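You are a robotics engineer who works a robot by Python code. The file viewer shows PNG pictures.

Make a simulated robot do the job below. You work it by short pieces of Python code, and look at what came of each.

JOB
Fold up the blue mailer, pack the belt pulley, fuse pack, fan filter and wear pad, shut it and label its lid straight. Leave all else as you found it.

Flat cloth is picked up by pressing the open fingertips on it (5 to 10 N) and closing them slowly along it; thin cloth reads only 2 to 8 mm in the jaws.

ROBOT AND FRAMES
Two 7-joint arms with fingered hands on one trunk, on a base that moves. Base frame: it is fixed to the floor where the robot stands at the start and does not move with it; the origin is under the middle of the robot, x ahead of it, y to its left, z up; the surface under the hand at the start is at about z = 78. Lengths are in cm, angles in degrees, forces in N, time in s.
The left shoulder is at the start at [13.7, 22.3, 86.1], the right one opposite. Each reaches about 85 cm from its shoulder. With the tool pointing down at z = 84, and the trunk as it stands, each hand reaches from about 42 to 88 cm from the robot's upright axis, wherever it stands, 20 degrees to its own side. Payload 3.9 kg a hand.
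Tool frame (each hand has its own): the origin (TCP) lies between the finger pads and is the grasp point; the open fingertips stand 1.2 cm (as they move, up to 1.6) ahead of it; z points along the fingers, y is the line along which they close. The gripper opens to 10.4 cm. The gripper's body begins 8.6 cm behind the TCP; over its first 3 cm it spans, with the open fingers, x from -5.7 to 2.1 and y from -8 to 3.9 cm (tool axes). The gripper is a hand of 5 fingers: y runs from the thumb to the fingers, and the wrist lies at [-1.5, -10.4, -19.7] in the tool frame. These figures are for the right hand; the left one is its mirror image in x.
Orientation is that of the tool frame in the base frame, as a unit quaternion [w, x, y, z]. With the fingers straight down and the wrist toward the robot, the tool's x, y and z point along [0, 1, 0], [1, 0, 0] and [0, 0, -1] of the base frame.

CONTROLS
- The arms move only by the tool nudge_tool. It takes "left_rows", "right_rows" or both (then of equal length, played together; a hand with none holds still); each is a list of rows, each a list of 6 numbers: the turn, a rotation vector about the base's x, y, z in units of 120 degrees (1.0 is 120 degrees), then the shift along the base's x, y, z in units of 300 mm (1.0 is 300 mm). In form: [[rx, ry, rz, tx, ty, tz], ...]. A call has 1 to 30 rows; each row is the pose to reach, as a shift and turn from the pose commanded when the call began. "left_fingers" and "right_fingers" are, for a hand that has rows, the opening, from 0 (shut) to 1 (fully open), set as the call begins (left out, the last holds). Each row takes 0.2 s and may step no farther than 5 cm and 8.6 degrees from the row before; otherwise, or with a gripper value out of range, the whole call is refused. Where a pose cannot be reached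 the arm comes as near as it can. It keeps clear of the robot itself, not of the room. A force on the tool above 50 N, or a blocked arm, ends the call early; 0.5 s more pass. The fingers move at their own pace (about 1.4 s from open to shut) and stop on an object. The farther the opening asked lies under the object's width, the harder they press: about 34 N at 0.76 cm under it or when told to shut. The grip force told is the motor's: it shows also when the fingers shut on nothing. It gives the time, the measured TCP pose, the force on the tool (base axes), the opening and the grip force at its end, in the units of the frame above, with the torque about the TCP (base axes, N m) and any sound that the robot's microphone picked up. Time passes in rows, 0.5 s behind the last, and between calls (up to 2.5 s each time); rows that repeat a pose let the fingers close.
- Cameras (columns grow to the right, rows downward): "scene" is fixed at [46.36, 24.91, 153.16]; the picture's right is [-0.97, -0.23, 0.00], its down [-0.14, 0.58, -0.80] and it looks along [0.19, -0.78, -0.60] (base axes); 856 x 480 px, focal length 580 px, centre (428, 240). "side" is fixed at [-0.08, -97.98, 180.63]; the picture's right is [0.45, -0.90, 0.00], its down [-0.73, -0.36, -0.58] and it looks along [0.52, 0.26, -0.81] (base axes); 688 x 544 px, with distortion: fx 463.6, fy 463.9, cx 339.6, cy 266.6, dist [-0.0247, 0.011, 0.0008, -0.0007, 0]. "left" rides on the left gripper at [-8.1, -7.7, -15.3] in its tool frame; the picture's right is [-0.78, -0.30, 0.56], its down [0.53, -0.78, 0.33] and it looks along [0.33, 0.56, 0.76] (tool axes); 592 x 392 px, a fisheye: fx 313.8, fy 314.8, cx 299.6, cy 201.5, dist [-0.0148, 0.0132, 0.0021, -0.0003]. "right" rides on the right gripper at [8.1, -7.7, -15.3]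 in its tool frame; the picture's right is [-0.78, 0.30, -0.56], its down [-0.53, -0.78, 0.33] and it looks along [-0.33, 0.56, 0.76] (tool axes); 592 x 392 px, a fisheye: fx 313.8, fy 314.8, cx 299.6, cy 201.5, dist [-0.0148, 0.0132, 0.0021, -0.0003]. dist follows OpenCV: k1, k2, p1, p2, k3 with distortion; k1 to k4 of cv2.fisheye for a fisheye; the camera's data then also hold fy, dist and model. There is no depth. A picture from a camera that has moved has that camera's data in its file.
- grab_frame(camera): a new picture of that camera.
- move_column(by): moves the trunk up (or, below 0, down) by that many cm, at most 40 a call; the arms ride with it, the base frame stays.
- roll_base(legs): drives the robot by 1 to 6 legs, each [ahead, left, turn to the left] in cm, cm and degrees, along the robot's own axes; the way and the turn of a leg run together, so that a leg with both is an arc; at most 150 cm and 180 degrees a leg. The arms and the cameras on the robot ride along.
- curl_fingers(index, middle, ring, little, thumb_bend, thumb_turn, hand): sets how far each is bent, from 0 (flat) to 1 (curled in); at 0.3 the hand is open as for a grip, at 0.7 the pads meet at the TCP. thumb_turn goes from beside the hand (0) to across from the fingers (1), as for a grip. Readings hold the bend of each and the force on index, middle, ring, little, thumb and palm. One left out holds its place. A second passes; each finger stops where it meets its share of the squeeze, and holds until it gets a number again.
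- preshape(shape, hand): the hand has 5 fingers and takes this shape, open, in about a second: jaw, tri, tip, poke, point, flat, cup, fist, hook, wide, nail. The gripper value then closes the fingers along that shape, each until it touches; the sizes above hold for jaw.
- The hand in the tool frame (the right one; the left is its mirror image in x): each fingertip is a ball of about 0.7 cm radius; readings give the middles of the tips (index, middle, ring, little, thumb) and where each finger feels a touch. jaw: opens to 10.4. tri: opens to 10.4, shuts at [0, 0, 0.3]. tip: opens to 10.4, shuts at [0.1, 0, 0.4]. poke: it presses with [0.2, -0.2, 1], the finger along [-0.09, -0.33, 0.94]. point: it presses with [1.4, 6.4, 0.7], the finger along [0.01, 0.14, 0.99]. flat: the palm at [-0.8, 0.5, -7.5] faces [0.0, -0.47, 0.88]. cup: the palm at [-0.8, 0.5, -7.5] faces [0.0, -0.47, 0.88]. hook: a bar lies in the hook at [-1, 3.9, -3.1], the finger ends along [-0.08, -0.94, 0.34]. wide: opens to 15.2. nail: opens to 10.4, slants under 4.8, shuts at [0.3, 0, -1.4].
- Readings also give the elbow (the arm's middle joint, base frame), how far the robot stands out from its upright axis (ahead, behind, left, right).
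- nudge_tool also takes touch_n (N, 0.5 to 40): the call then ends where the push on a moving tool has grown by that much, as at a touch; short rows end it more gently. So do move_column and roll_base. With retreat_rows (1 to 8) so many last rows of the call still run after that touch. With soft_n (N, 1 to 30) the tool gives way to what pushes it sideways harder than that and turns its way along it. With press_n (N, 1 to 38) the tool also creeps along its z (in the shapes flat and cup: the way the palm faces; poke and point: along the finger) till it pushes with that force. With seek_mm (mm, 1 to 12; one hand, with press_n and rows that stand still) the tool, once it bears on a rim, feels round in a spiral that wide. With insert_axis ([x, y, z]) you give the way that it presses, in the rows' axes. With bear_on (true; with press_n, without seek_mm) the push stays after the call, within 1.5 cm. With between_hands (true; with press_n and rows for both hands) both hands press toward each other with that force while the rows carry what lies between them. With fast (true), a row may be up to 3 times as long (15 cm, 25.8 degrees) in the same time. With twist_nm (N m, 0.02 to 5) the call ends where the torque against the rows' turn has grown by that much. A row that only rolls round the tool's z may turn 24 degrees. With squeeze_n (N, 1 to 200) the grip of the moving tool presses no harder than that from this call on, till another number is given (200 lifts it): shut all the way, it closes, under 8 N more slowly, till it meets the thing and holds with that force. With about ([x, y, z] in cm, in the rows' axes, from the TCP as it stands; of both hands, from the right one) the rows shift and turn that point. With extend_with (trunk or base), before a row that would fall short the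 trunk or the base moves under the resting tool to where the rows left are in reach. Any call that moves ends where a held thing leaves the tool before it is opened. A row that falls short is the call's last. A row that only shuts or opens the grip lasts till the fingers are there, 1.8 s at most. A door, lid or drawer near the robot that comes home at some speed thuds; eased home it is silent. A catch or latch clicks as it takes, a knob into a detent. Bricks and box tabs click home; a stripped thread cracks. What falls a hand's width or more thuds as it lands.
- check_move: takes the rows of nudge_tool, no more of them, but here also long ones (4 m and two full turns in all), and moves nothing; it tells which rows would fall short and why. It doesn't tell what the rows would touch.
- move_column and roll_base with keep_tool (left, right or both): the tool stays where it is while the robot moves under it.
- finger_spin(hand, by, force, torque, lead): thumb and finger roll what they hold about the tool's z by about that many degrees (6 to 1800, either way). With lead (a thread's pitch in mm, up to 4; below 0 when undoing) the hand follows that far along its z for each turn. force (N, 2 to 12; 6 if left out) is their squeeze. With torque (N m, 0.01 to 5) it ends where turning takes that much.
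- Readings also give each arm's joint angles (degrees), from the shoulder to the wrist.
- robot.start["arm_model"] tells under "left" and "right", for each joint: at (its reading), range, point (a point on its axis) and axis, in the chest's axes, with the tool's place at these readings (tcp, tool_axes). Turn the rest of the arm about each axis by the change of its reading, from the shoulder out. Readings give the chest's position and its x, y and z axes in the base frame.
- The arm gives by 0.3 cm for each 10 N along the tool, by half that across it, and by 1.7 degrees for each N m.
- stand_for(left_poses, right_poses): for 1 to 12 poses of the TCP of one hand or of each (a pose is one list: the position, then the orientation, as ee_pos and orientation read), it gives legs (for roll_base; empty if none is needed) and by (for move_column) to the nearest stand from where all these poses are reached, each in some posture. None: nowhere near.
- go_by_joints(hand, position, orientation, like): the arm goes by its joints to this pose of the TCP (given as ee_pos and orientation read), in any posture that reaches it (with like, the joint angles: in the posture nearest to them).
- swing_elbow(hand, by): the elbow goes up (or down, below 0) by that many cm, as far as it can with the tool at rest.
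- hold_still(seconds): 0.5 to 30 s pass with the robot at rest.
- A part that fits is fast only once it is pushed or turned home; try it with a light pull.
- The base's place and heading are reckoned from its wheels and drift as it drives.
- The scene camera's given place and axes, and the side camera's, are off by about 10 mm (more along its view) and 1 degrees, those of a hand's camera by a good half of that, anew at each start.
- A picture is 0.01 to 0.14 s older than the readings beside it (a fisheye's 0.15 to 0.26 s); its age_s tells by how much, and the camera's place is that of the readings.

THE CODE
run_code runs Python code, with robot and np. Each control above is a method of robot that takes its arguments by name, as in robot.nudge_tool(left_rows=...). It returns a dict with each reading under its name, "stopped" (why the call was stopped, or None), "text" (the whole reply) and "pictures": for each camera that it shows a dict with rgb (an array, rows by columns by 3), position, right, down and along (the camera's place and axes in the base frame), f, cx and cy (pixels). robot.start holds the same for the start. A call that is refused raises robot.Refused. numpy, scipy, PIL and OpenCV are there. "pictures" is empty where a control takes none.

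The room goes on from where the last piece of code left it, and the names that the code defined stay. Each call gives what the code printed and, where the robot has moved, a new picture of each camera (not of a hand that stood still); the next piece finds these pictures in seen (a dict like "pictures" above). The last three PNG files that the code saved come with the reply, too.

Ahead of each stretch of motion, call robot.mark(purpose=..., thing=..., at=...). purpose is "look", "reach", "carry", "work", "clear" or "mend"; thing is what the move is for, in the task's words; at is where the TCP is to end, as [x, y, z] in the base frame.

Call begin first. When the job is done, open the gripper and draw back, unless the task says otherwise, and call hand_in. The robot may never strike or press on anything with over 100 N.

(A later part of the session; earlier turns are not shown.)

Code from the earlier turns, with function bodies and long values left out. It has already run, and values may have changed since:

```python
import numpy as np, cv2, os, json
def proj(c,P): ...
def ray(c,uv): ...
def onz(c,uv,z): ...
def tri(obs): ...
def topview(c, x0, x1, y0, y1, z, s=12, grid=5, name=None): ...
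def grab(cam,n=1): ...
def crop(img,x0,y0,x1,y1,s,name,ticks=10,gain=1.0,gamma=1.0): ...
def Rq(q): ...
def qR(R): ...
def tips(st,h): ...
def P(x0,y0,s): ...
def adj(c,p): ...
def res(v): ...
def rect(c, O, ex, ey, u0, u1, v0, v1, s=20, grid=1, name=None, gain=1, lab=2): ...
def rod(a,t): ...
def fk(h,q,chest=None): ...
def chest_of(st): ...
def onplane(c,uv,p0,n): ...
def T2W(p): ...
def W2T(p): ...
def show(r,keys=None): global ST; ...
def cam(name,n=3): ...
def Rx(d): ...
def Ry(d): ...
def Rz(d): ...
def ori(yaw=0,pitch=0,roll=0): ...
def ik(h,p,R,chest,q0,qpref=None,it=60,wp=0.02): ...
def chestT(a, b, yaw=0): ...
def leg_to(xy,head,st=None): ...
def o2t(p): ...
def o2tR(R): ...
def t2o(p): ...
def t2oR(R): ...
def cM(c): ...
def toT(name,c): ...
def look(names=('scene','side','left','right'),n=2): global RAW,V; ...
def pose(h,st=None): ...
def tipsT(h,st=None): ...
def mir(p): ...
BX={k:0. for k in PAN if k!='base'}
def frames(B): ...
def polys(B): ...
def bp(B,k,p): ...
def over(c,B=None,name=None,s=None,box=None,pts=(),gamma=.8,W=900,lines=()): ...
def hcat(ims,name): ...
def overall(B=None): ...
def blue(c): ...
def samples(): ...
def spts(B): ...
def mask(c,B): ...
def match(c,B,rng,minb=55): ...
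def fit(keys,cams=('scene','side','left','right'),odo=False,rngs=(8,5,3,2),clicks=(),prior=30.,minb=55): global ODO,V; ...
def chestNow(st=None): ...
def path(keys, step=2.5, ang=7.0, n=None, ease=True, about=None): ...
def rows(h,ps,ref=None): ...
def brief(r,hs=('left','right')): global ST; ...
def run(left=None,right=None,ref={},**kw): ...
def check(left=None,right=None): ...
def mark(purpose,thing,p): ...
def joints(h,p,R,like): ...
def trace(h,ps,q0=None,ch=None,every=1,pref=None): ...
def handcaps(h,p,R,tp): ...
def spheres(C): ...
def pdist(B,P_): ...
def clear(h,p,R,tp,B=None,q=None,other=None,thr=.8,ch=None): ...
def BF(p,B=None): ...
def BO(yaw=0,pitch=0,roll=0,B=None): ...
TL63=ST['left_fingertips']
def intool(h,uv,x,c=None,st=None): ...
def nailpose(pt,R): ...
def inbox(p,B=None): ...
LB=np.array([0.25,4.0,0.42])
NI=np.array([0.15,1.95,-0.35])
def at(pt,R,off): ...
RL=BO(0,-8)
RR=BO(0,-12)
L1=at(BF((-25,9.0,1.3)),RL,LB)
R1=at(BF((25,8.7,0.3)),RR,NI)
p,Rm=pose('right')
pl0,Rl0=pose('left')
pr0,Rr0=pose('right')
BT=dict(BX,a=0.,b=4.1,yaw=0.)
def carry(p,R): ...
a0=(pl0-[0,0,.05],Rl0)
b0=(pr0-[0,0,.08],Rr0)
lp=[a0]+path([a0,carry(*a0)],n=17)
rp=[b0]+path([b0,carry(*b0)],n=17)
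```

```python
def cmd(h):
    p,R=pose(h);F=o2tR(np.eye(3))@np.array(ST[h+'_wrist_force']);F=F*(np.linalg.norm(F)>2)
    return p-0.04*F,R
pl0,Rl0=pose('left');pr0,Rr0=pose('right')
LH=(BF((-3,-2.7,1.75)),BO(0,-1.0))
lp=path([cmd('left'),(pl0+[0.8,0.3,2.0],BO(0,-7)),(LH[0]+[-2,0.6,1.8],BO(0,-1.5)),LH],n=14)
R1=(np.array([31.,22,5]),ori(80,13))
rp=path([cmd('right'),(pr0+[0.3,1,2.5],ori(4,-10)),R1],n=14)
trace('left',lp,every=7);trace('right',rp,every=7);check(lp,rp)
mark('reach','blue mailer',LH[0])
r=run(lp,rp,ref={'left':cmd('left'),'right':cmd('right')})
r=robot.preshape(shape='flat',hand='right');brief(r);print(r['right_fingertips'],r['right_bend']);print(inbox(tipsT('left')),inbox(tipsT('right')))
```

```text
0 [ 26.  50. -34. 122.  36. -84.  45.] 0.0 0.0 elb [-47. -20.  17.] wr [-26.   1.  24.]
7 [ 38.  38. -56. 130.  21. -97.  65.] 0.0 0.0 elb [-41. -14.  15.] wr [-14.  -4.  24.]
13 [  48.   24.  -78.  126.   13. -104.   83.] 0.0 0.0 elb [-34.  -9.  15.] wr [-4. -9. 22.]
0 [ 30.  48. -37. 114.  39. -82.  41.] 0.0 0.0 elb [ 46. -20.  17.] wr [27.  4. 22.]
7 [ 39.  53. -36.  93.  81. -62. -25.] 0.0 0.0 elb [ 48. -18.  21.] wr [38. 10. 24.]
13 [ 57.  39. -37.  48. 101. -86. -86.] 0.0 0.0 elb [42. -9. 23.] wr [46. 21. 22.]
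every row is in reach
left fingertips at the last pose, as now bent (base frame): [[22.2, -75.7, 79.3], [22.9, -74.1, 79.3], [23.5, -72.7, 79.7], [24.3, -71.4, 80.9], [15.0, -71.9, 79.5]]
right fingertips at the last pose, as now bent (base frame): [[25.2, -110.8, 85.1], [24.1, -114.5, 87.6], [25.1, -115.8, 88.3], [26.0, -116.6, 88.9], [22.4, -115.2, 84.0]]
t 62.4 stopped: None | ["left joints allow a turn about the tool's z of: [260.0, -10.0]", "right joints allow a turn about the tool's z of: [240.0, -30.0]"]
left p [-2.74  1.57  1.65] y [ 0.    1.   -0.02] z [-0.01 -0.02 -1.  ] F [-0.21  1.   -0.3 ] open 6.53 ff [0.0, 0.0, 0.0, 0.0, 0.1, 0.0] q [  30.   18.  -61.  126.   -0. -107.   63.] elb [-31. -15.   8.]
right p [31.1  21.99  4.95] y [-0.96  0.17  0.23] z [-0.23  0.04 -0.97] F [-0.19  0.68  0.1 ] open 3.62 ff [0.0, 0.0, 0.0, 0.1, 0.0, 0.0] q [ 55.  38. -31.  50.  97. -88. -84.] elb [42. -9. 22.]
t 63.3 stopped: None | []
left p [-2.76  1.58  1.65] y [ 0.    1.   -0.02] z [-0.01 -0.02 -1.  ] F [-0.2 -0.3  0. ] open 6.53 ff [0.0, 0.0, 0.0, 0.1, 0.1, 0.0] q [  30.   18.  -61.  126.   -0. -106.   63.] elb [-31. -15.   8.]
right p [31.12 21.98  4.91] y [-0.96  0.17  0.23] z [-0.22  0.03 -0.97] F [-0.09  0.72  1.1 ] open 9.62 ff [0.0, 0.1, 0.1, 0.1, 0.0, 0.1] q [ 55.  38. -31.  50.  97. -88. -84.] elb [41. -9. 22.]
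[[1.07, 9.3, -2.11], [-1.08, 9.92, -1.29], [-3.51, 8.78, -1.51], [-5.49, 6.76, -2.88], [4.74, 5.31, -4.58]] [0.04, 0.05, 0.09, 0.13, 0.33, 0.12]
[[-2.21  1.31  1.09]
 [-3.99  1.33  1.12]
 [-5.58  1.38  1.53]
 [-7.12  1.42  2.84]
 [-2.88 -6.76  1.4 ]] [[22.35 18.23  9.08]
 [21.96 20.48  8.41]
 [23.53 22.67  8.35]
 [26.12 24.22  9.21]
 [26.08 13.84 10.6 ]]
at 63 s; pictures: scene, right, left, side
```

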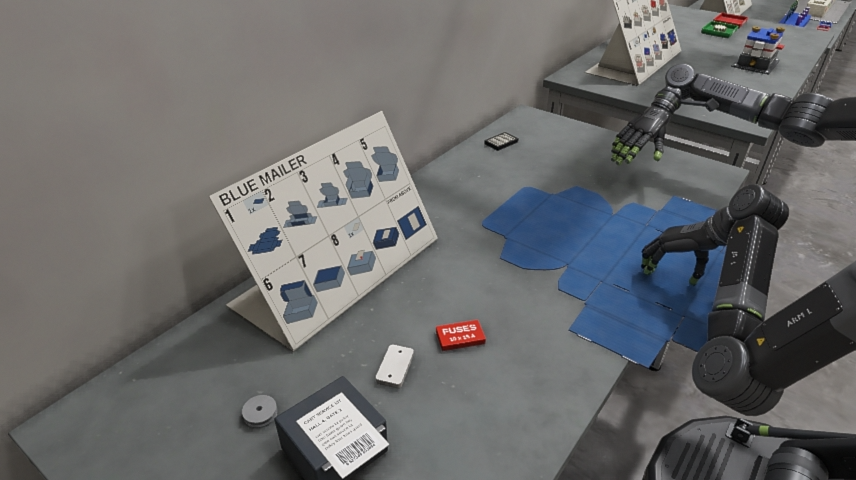

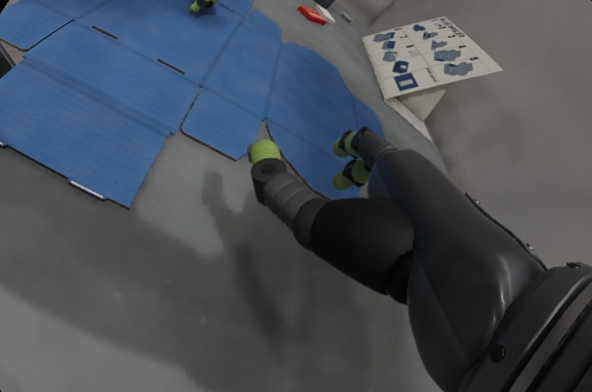

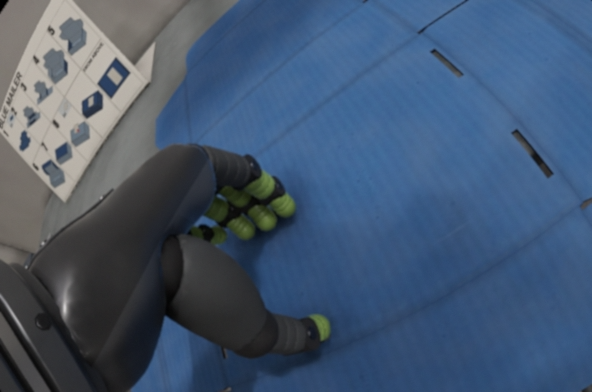

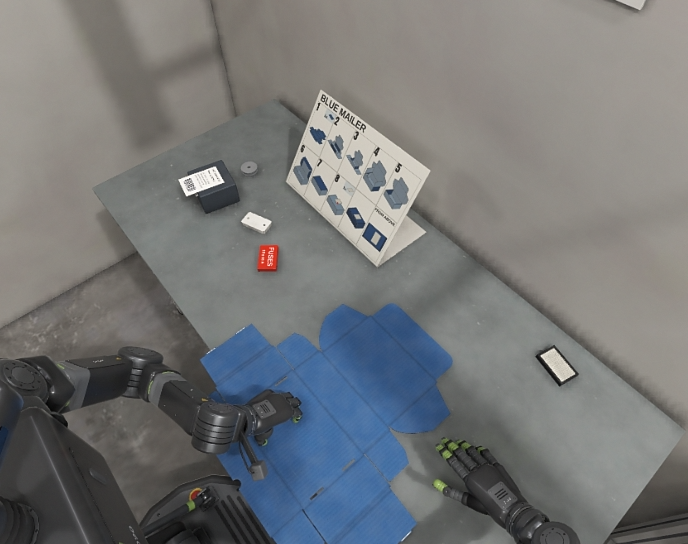

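```python
LH=(np.array([-2.8,1.57,1.38]),ori(0,-0.6))
def rock(g): return (Rx(g)@LH[0],Rx(g)@LH[1])
lp=[LH]+[rock(g) for g in(0.7,2.5,5,7.5,10,12.5,14.3,15)]
mark('work','blue mailer',lp[-1][0])
r=run(lp)
BX['tilt']=15
look();fit(['a','b','yaw','tilt','B','LID','TK','F'],('scene','side'),rngs=(14,8,5,3,2));overall()
```

```text
t 65.7 stopped: None | ["left joints allow a turn about the tool's z of: [320.0, -50.0]"]
left p [-2.83  1.21  1.99] y [0.   0.97 0.25] z [ 0.01  0.25 -0.97] F [-0.96 -1.07  4.8 ] open 6.42 ff [0.0, 0.0, 0.0, 0.1, 4.4, 0.0] q [  27.   22.  -72.  130.  -20. -100.   69.] elb [-33. -18.   8.]
{'a': (0.15, 0.0), 'b': (4.21, 0.0), 'yaw': (-0.08, 0.1), 'tilt': (5.88, 0.5), 'B': (-1.46, 1.5), 'LID': (-1.25, 1.5), 'TK': (-0.49, 1.2), 'F': (-1.03, 1.6)} ODO [-0.5  0.   0. ] {'scene': 171, 'side': 188} med 0.16
at 66 s; pictures: scene, left, side, a.png, b.png
```

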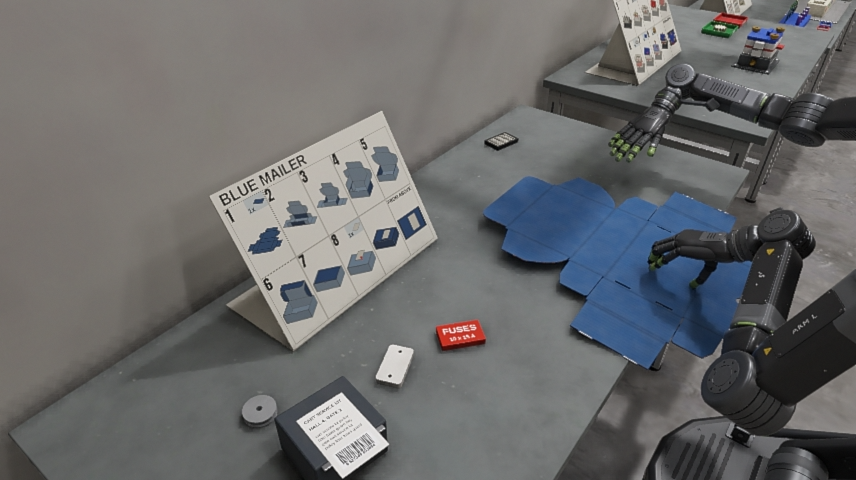

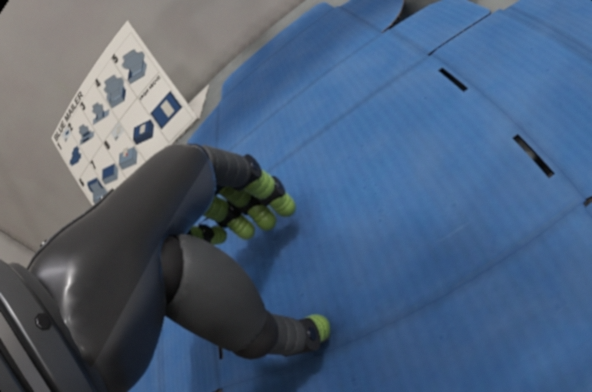

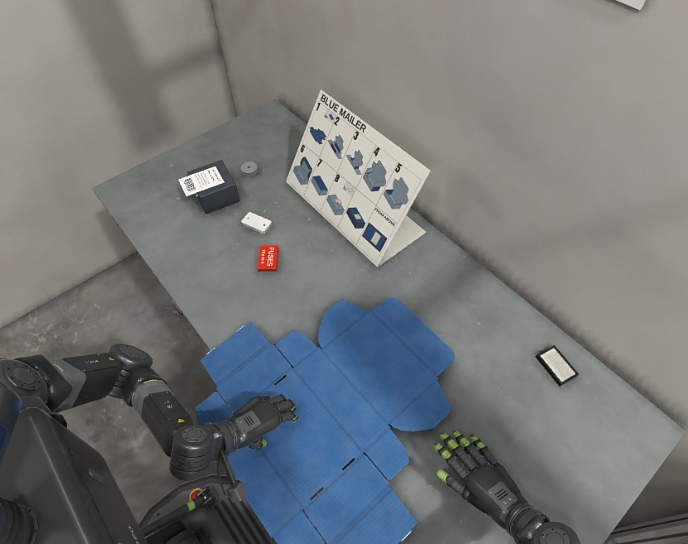

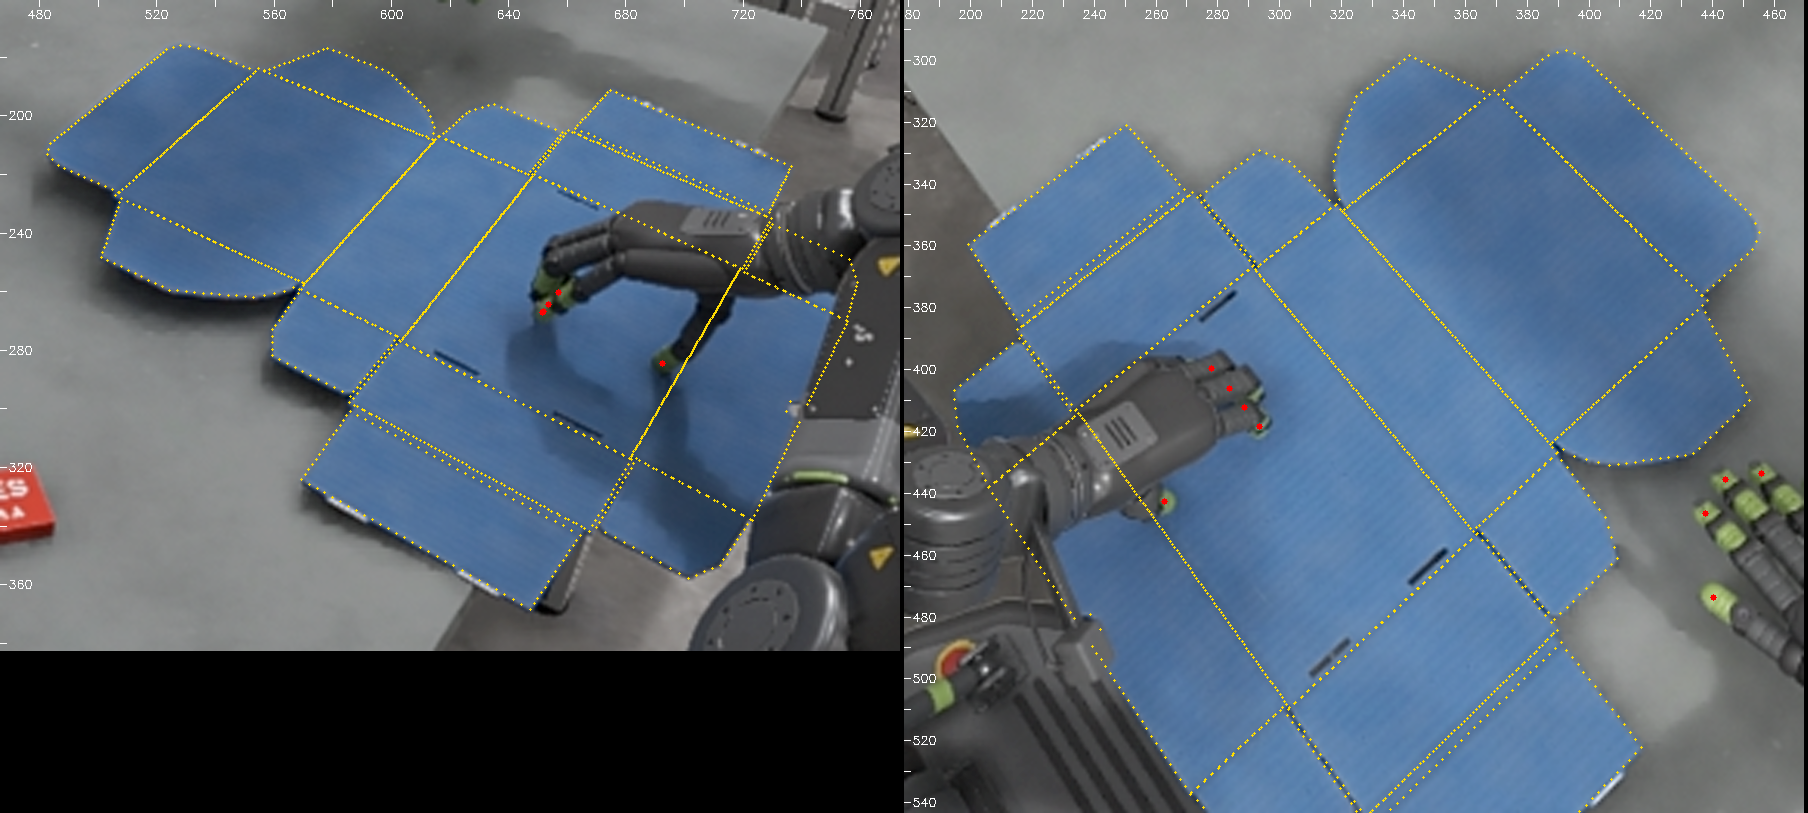

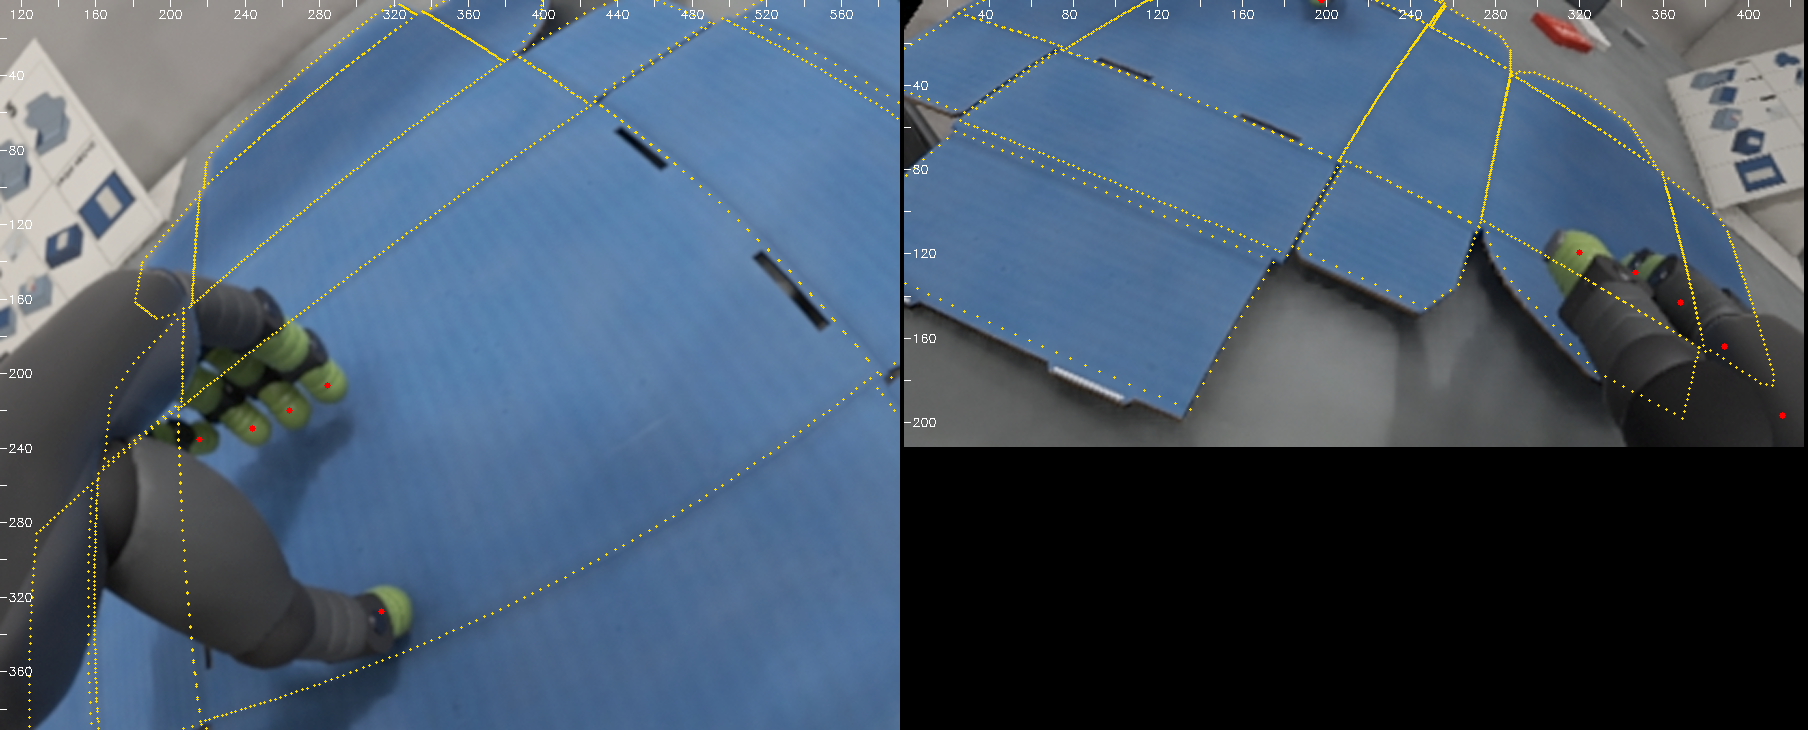

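```python
FLAT=np.array(ST['right_fingertips']);TH=FLAT[4]
B15=dict(BX,tilt=15)
print(bp(B15,'LID',(11,20)),bp(B15,'DR',(18,25)),bp(B15,'EBR',(19,13)),bp(B15,'IR',(28,7.4)))
keys=[pose('right'),at((26,25.5,3.2),ori(70,25),TH),at((20,25,2.2),ori(68,27),TH),at((13,24,2.1),ori(66,27),TH)]
rp=path(keys,step=2.2,about=TH)
q=ST['right_joint angles']
for i,(p,R) in enumerate(rp):
    q,e,er,pts=ik('right',p,R,chestNow(),q,it=14);print(i,q.round(),round(e,1),pts[3].round(),clear('right',p,R,FLAT,B15,q,thr=1.0))
check(right=rp)
```

```text
[11.18 23.43  6.02] [18.18 28.31  7.08] [19.17 16.59  4.47] [28.16 11.14  3.14]
0 [ 58.  35. -32.  42.  97. -87. -89.] 0.0 [40. -8. 22.] {}
1 [ 63.  30. -33.  25.  97. -86. -98.] 0.0 [37. -5. 23.] {}
2 [  70.   23.  -32.    3.   96.  -86. -110.] 1.2 [34. -2. 26.] {}
3 [  69.   23.  -30.    3.   98.  -85. -111.] 2.6 [34. -3. 25.] {}
4 [  67.   23.  -28.    3.   99.  -84. -112.] 3.3 [34. -3. 25.] {}
5 [  66.   22.  -27.    3.  100.  -83. -112.] 3.1 [34. -3. 24.] {}
6 [  65.   20.  -26.    3.  101.  -80. -112.] 2.1 [33. -3. 23.] {}
7 [  64.   19.  -25.    4.  101.  -78. -112.] 0.8 [32. -3. 23.] {'th/table': 0.9}
8 [ 121.   -7.  -21.    3.  103.  -88. -171.] 74.4 [17. -3. 53.] {'th/table': 0.8}
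9 [ 169.  -22.  -18.    3.  106. -114. -171.] 103.5 [  9. -25.  66.] {'th/table': 0.8}
10 [ 169.  -22.  -23.    3.  101. -114. -171.] 100.3 [  9. -25.  66.] {'cam/IR': 1.0, 'th/table': 0.8}
11 [ 169.  -22.  -29.    3.   95. -114. -171.] 97.3 [  9. -25.  66.] {'cam/IR': 0.8, 'th/table': 0.8}
right hand would fall short: row 3, 4, 5, 6, 7, 8 (row 3: joint 4 at its end (1 is at the shoulder); short by 1.0 cm and 1.0 degrees; another posture of the arm reaches the last pose; with extend_with the robot looks for a place from which the rows are in reach)
right fingertips at the last pose, as now bent (base frame): [[38.4, -96.1, 80.0], [40.8, -97.0, 79.9], [41.6, -99.2, 80.0], [41.3, -102.5, 80.1], [33.2, -97.0, 80.2]]
at 66 s; pictures: scene, side
```

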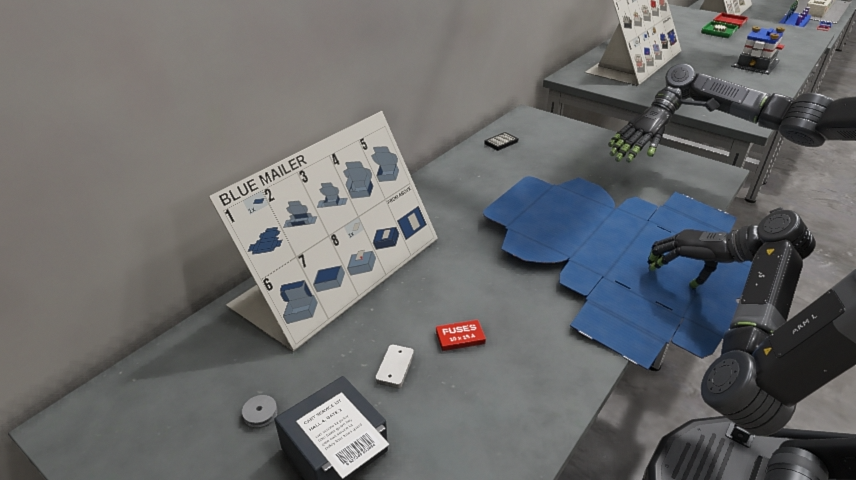

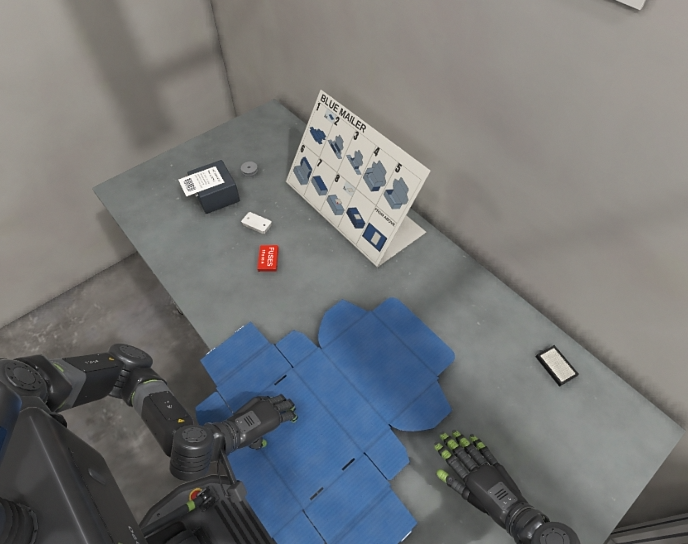

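```python
keys=[pose('right'),at((24.5,20,4.0),ori(72,21),TH),at((20,20.3,2.5),ori(70,24),TH),at((14,20.5,2.2),ori(68,25),TH)]
rp=path(keys,step=2.2,about=TH)
q=ST['right_joint angles']
for i,(p,R) in enumerate(rp):
    q,e,er,pts=ik('right',p,R,chestNow(),q,it=14);print(i,q.round(),round(e,1),pts[3].round(),clear('right',p,R,FLAT,B15,q,thr=.8))
check(right=rp)
def backpose(th,u,r_,yaw,pitch=25):
    return at(bp(dict(BX,tilt=0,B=th),'B',(u,8+r_,-0.95)),ori(yaw,pitch),TH)
LH0=(LH[0],ori(0,-3));oth=handcaps('left',*LH0,TL63)
for a_ in[(20,13,9,69),(30,11.5,9.3,71),(45,10,9.6,75),(70,9,10,82),(90,9,10,85),(105,9,10,85),(120,9,10,85)]:
    p,R=backpose(*a_);B=dict(BX,tilt=0,B=a_[0],LID=0,TK=0)
    q,e,er,pts=ik('right',p,R,chestNow(),q,it=14);print(a_,q.round(),round(e,1),pts[3].round(),clear('right',p,R,FLAT,B,q,oth,thr=.5),{k:v for k,v in clear('left',*LH0,TL63,B,thr=1.5).items() if 'base' not in k and 'table' not in k})
```

```text
0 [ 55.  37. -32.  47.  98. -87. -87.] 0.0 [41. -9. 21.] {}
1 [ 53.  36. -31.  43.  99. -84. -90.] 0.0 [40. -9. 20.] {}
2 [ 51.  34. -30.  41. 101. -81. -92.] 0.0 [40. -9. 19.] {}
3 [ 49.  33. -28.  40. 102. -79. -93.] 0.0 [ 39. -10.  18.] {}
4 [ 48.  32. -27.  41. 102. -77. -93.] 0.0 [ 39. -10.  18.] {}
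5 [ 45.  30. -26.  44. 102. -74. -92.] 0.0 [ 38. -11.  16.] {}
6 [ 43.  29. -26.  47. 101. -71. -90.] 0.0 [ 37. -11.  16.] {}
7 [ 42.  28. -26.  50. 100. -69. -87.] 0.0 [ 37. -12.  15.] {}
8 [ 41.  27. -26.  53.  99. -66. -85.] 0.0 [ 36. -12.  14.] {}
9 [ 40.  26. -26.  55.  98. -65. -83.] 0.0 [ 36. -12.  14.] {}
every row is in reach
right fingertips at the last pose, as now bent (base frame): [[34.8, -95.4, 79.9], [37.2, -96.3, 79.8], [38.1, -98.5, 80.0], [37.9, -101.8, 80.1], [29.6, -96.5, 80.3]]
(20, 13, 9, 69) [ 42.  25. -26.  52.  97. -66. -84.] 0.0 [ 35. -11.  14.] {'th/DR': 0.1, 'f0/DR': -0.8, 'f1/DR': -0.3, 'palm/DR': 0.0} {'th/F': 0.8}
(30, 11.5, 9.3, 71) [ 42.  25. -27.  55.  96. -67. -81.] 0.0 [ 35. -11.  14.] {'th/LID': 0.1, 'f0/LID': 0.4, 'th/DR': 0.1, 'f0/DR': -0.6, 'f1/DR': 0.1, 'palm/DR': -1.2} {'th/F': 0.8}
(45, 10, 9.6, 75) [ 43.  25. -28.  59.  96. -70. -79.] 0.0 [ 35. -10.  15.] {'th/LID': 0.1, 'th/DR': 0.0, 'f0/DR': 0.2, 'palm/DR': -0.9} {'th/F': 0.8}
(70, 9, 10, 82) [ 44.  26. -29.  66.  97. -75. -76.] 0.0 [ 36. -11.  15.] {'th/LID': 0.1} {'th/F': 0.8}
(90, 9, 10, 85) [ 40.  30. -29.  74.  99. -76. -73.] 0.0 [ 38. -12.  14.] {'th/LID': 0.1} {'th/F': 0.8}
(105, 9, 10, 85) [ 36.  32. -29.  82.  99. -74. -71.] 0.0 [ 39. -15.  14.] {'th/LID': 0.1} {'th/F': 0.8}
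(120, 9, 10, 85) [ 31.  35. -28.  87.  99. -72. -70.] 0.0 [ 40. -17.  13.] {'th/LID': 0.1} {'th/F': 0.8, 'f2/B': 1.4, 'f1/B': 1.5, 'f3/LID': 1.5, 'f0/LID': 0.9, 'f2/LID': 1.0, 'f1/LID': 0.7, 'palm/LID': 0.3, 'wr/TK': 1.3}
at 66 s; pictures: scene, side
```

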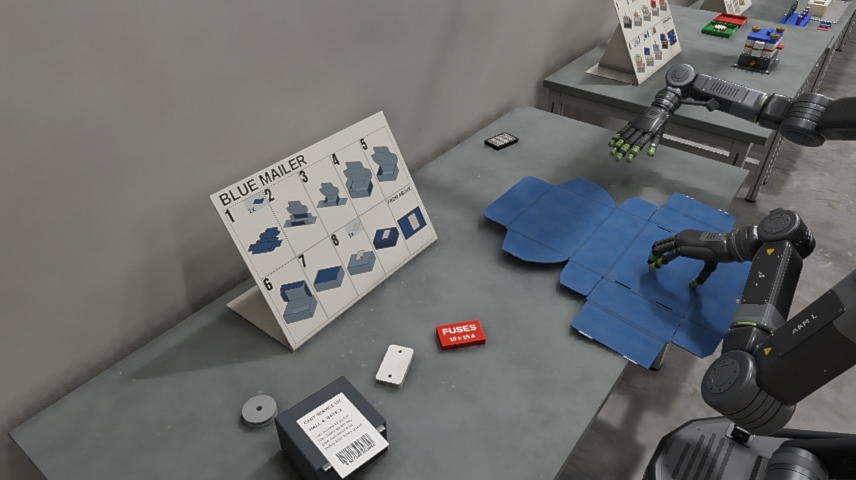

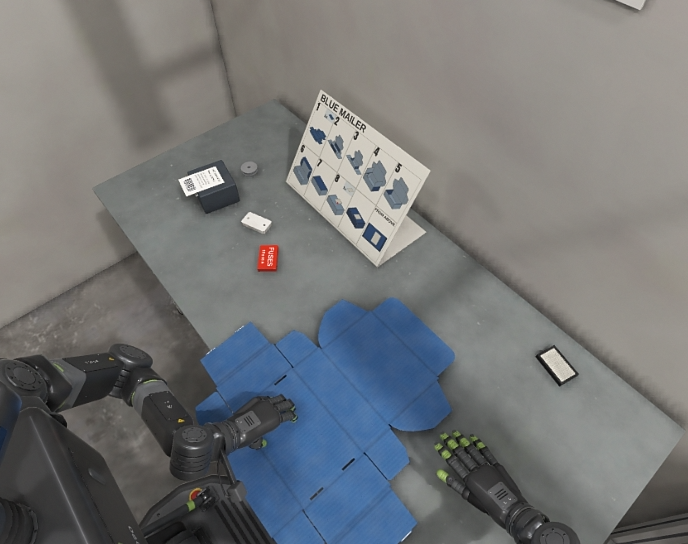

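```python
pl0,Rl0=pose('left')
rp=path([pose('right'),at((25,20,3.4),ori(72,22),TH)],n=6,about=TH)
lp=[(pl0+Rl0[:,2]*d,Rl0) for d in(.07,.14,.22,.3,.38,.4)]
mark('reach','back wall of the blue mailer',keys[-1][0])
r=run(lp,rp)
BX['tilt']=14
look();fit(['a','b','yaw','tilt','B','LID','TK','F'],('scene','side'),rngs=(14,8,5,3,2));overall()
print(bp(BX,'LID',(11,20)),bp(BX,'DR',(18,25)),bp(BX,'EBR',(19,13)),tipsT('right'))
```

```text
t 68.1 stopped: None | ["left joints allow a turn about the tool's z of: [320.0, -50.0]", "right joints allow a turn about the tool's z of: [220.0, -10.0]"]
left p [-2.78  1.11  1.62] y [0.   0.97 0.25] z [ 0.01  0.25 -0.97] F [-0.81 -0.89  6.  ] open 6.42 ff [0.0, 0.4, 0.1, 0.0, 5.1, 0.1] q [ 26.  22. -72. 129. -20. -99.  69.] elb [-33. -18.   8.]
right p [29.77 23.02 -3.  ] y [-0.89  0.28  0.37] z [-0.35  0.12 -0.93] F [-0.08  0.18 -0.4 ] open 9.62 ff [0.1, 0.0, 0.0, 0.0, 0.0, 0.1] q [ 49.  32. -26.  37. 100. -80. -96.] elb [39. -9. 18.]
{'a': (0.17, 0.0), 'b': (4.17, 0.0), 'yaw': (-0.06, 0.1), 'tilt': (13.36, 0.5), 'B': (-1.72, 1.8), 'LID': (-1.45, 2.0), 'TK': (-0.38, 1.5), 'F': (-1.52, 1.4)} ODO [-0.5  0.   0. ] {'scene': 159, 'side': 192} med 0.14
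[11.19 23.57  5.27] [18.19 28.49  6.16] [19.18 16.69  3.96] [[21.76 24.3   2.82]
 [21.47 26.9   2.78]
 [22.92 28.66  2.89]
 [26.06 30.01  3.19]
 [25.1  20.13  3.48]]
at 68 s; pictures: scene, right, left, side, a.png, b.png
```

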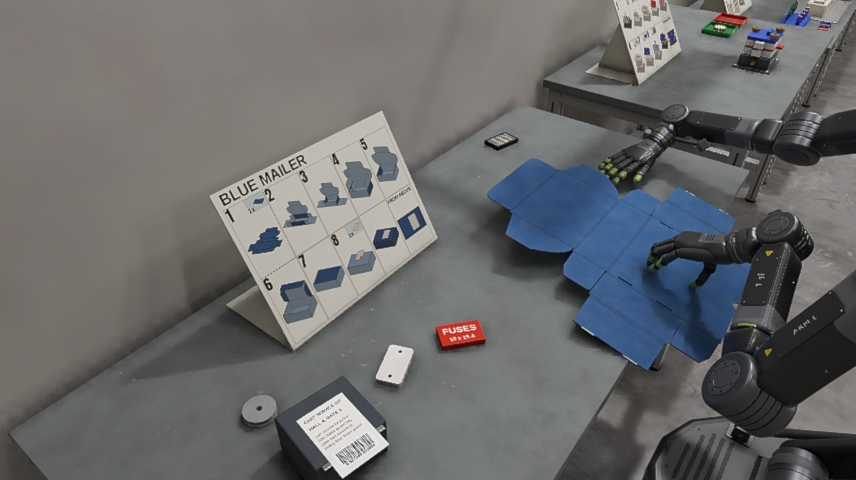

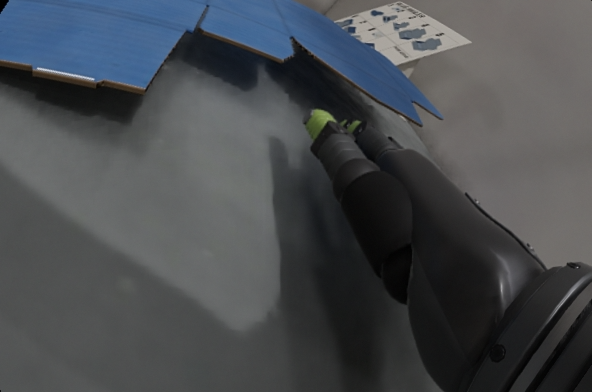

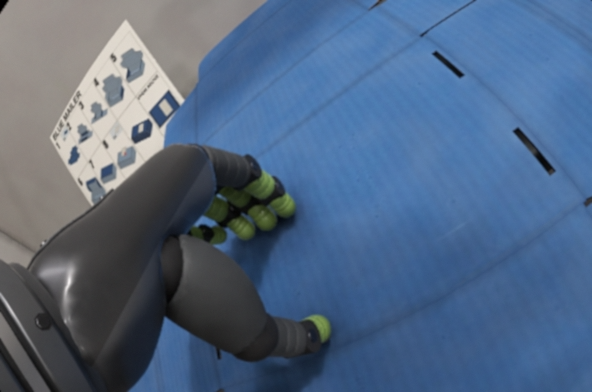

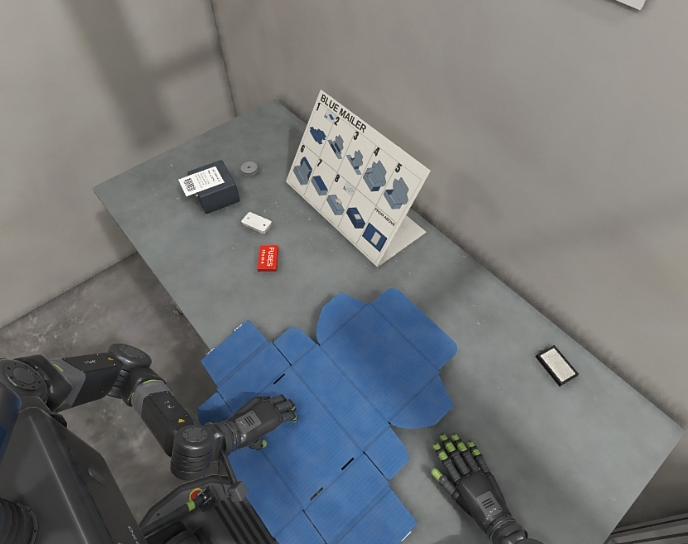

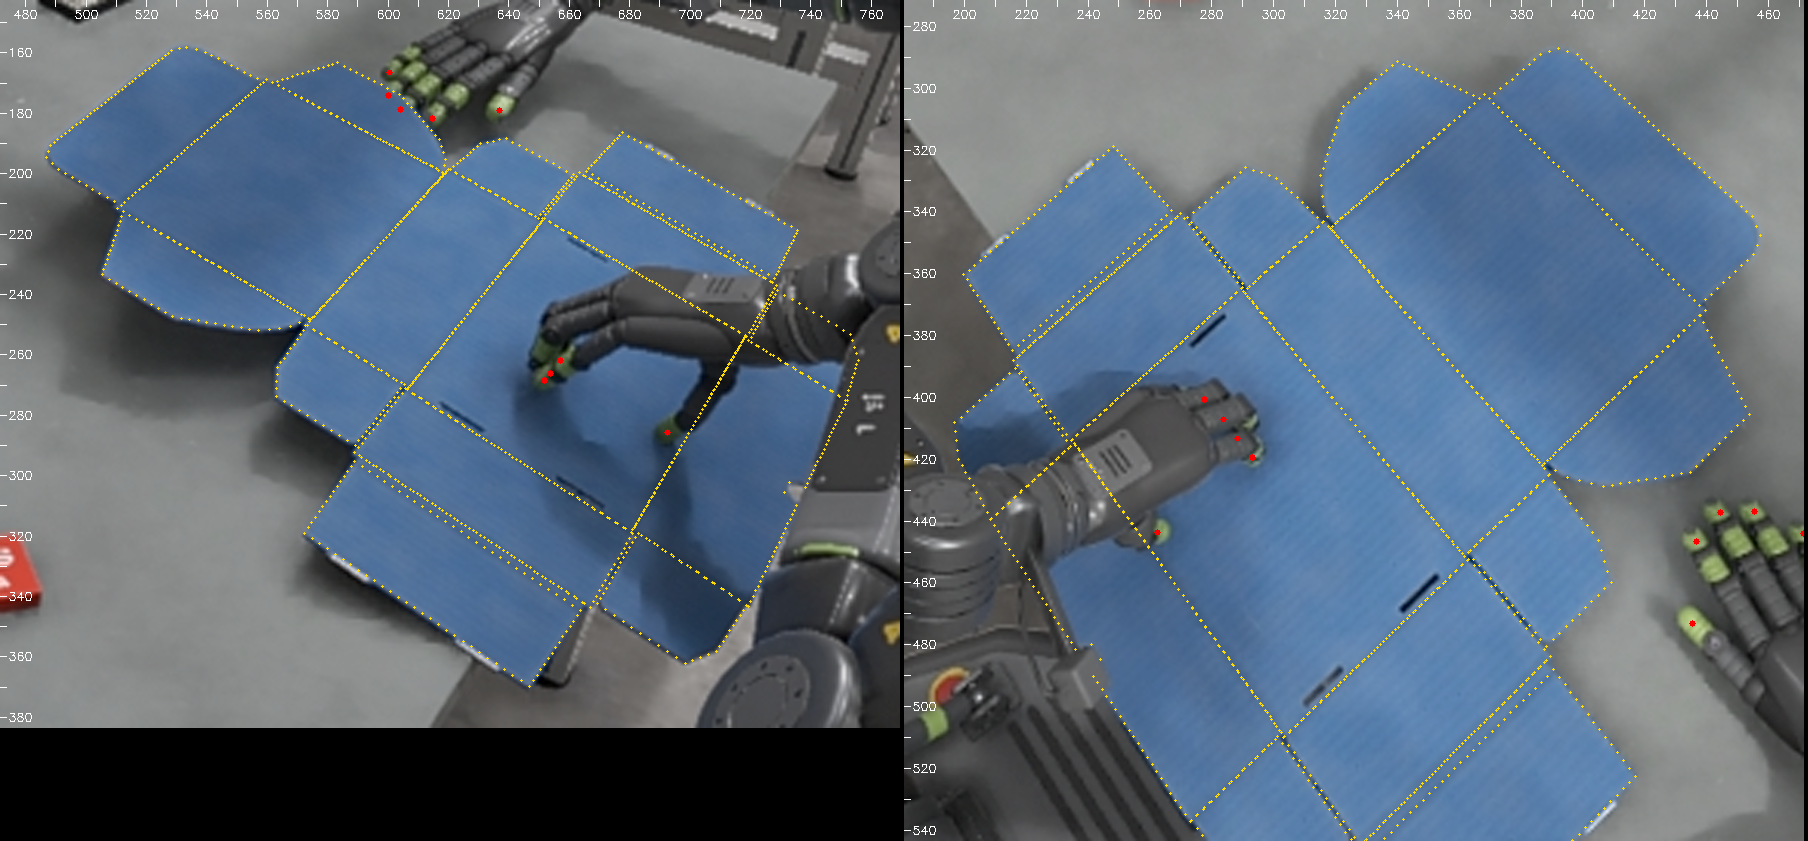

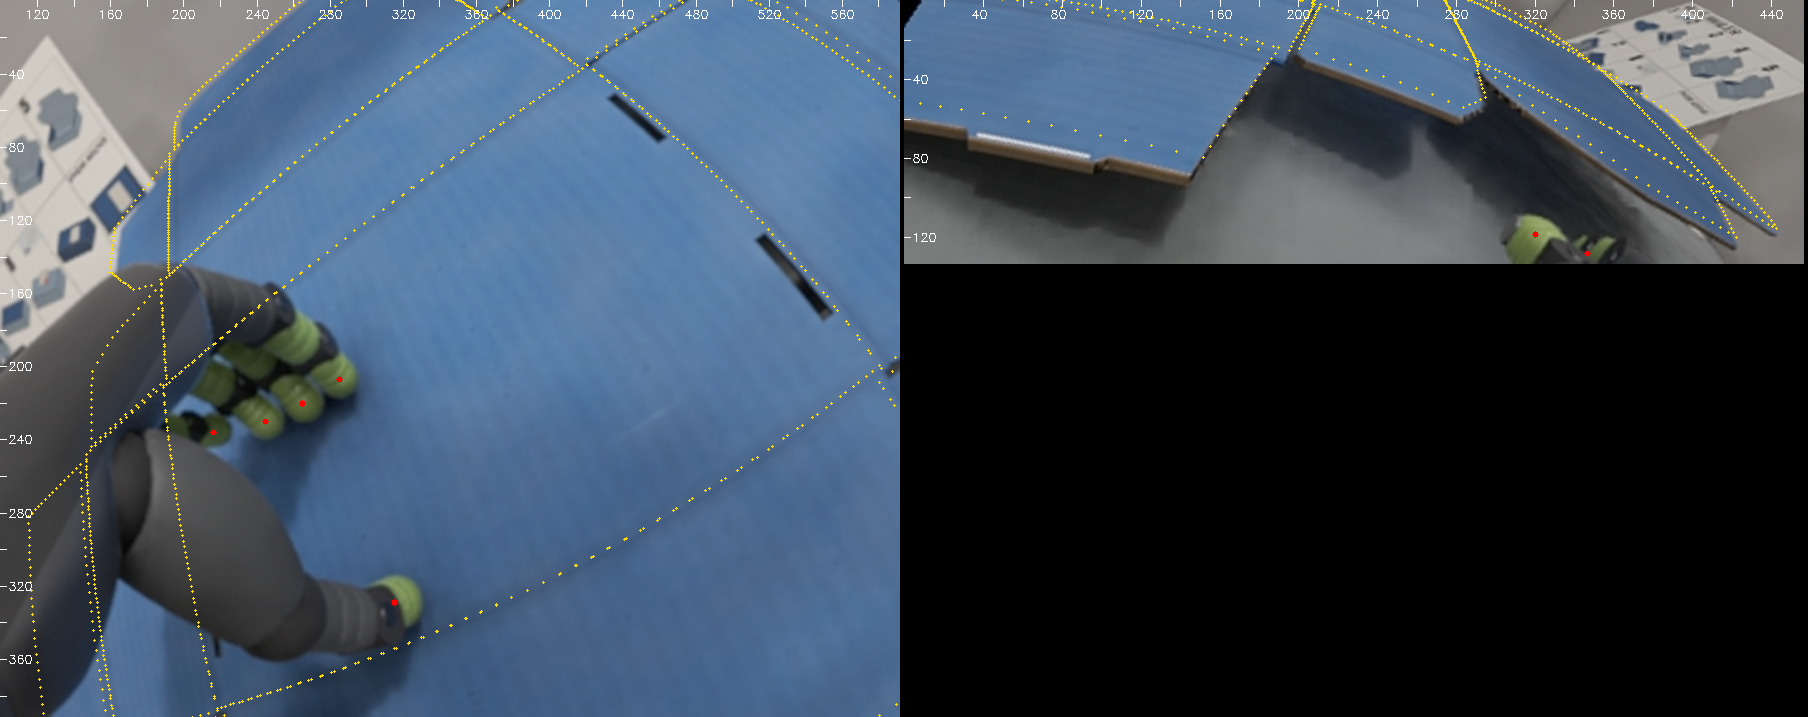

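```python
k0=at((14.5,20.5,1.9),ori(68,26),TH)
rp1=path([pose('right'),at((21,20.3,2.2),ori(70,25),TH),k0],step=2.2,about=TH)
rp2=path([k0,backpose(20,13,9,69),backpose(30,11.5,9.3,71),backpose(45,10,9.6,75)],n=10,about=TH)
c0=cmd('left');LHOLD=(np.array([-2.8,1.5,0.98]),ori(0,-1.0))
lp=[c0]*len(rp1)+path([c0,LHOLD],n=6)
mark('work','back wall of the blue mailer',backpose(118,9,10,85)[0])
r=run(lp,rp1+rp2+[rp2[-1]]*2,ref={'left':c0})
print(r['right_moment'],r['left_moment'])
BX.update(tilt=0,B=45,LID=3,TK=0,F=0)
look();fit(['a','b','yaw','tilt','B','LID','TK','DR','DL'],('scene','side'),rngs=(14,8,5,3,2));overall()
```

```text
t 72.0 stopped: None | ["left joints allow a turn about the tool's z of: [260.0, -30.0]", "right joints allow a turn about the tool's z of: [240.0, -50.0]"]
left p [-2.99  1.86  1.71] y [-0.01  1.    0.02] z [ 0.    0.02 -1.  ] F [-2.4  -1.25 13.2 ] open 6.78 ff [5.7, 7.6, 0.0, 0.0, 0.0, 0.0] q [  29.   18.  -62.  127.   -3. -105.   64.] elb [-31. -16.   8.]
right p [14.22 22.69 -0.72] y [-0.87  0.24  0.43] z [-0.41  0.1  -0.91] F [ 3.08  2.2  -3.9 ] open 9.62 ff [0.1, 0.0, 0.0, 0.1, 4.9, 0.0] q [ 44.  26. -30.  60.  98. -68. -78.] elb [ 36. -10.  15.]
[0.07, -0.06, 0.06] [-0.18, -0.53, 0.08]
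{'a': (-0.02, 0.0), 'b': (4.57, 0.0), 'yaw': (2.15, 0.1), 'tilt': (3.91, 0.3), 'B': (40.56, 1.2), 'LID': (-0.86, 1.4), 'TK': (2.41, 1.9), 'DR': (7.32, 1.1), 'DL': (0.71, 1.7)} ODO [-0.5  0.   0. ] {'scene': 147, 'side': 168} med 0.2
at 72 s; pictures: scene, right, left, side, a.png, b.png
```

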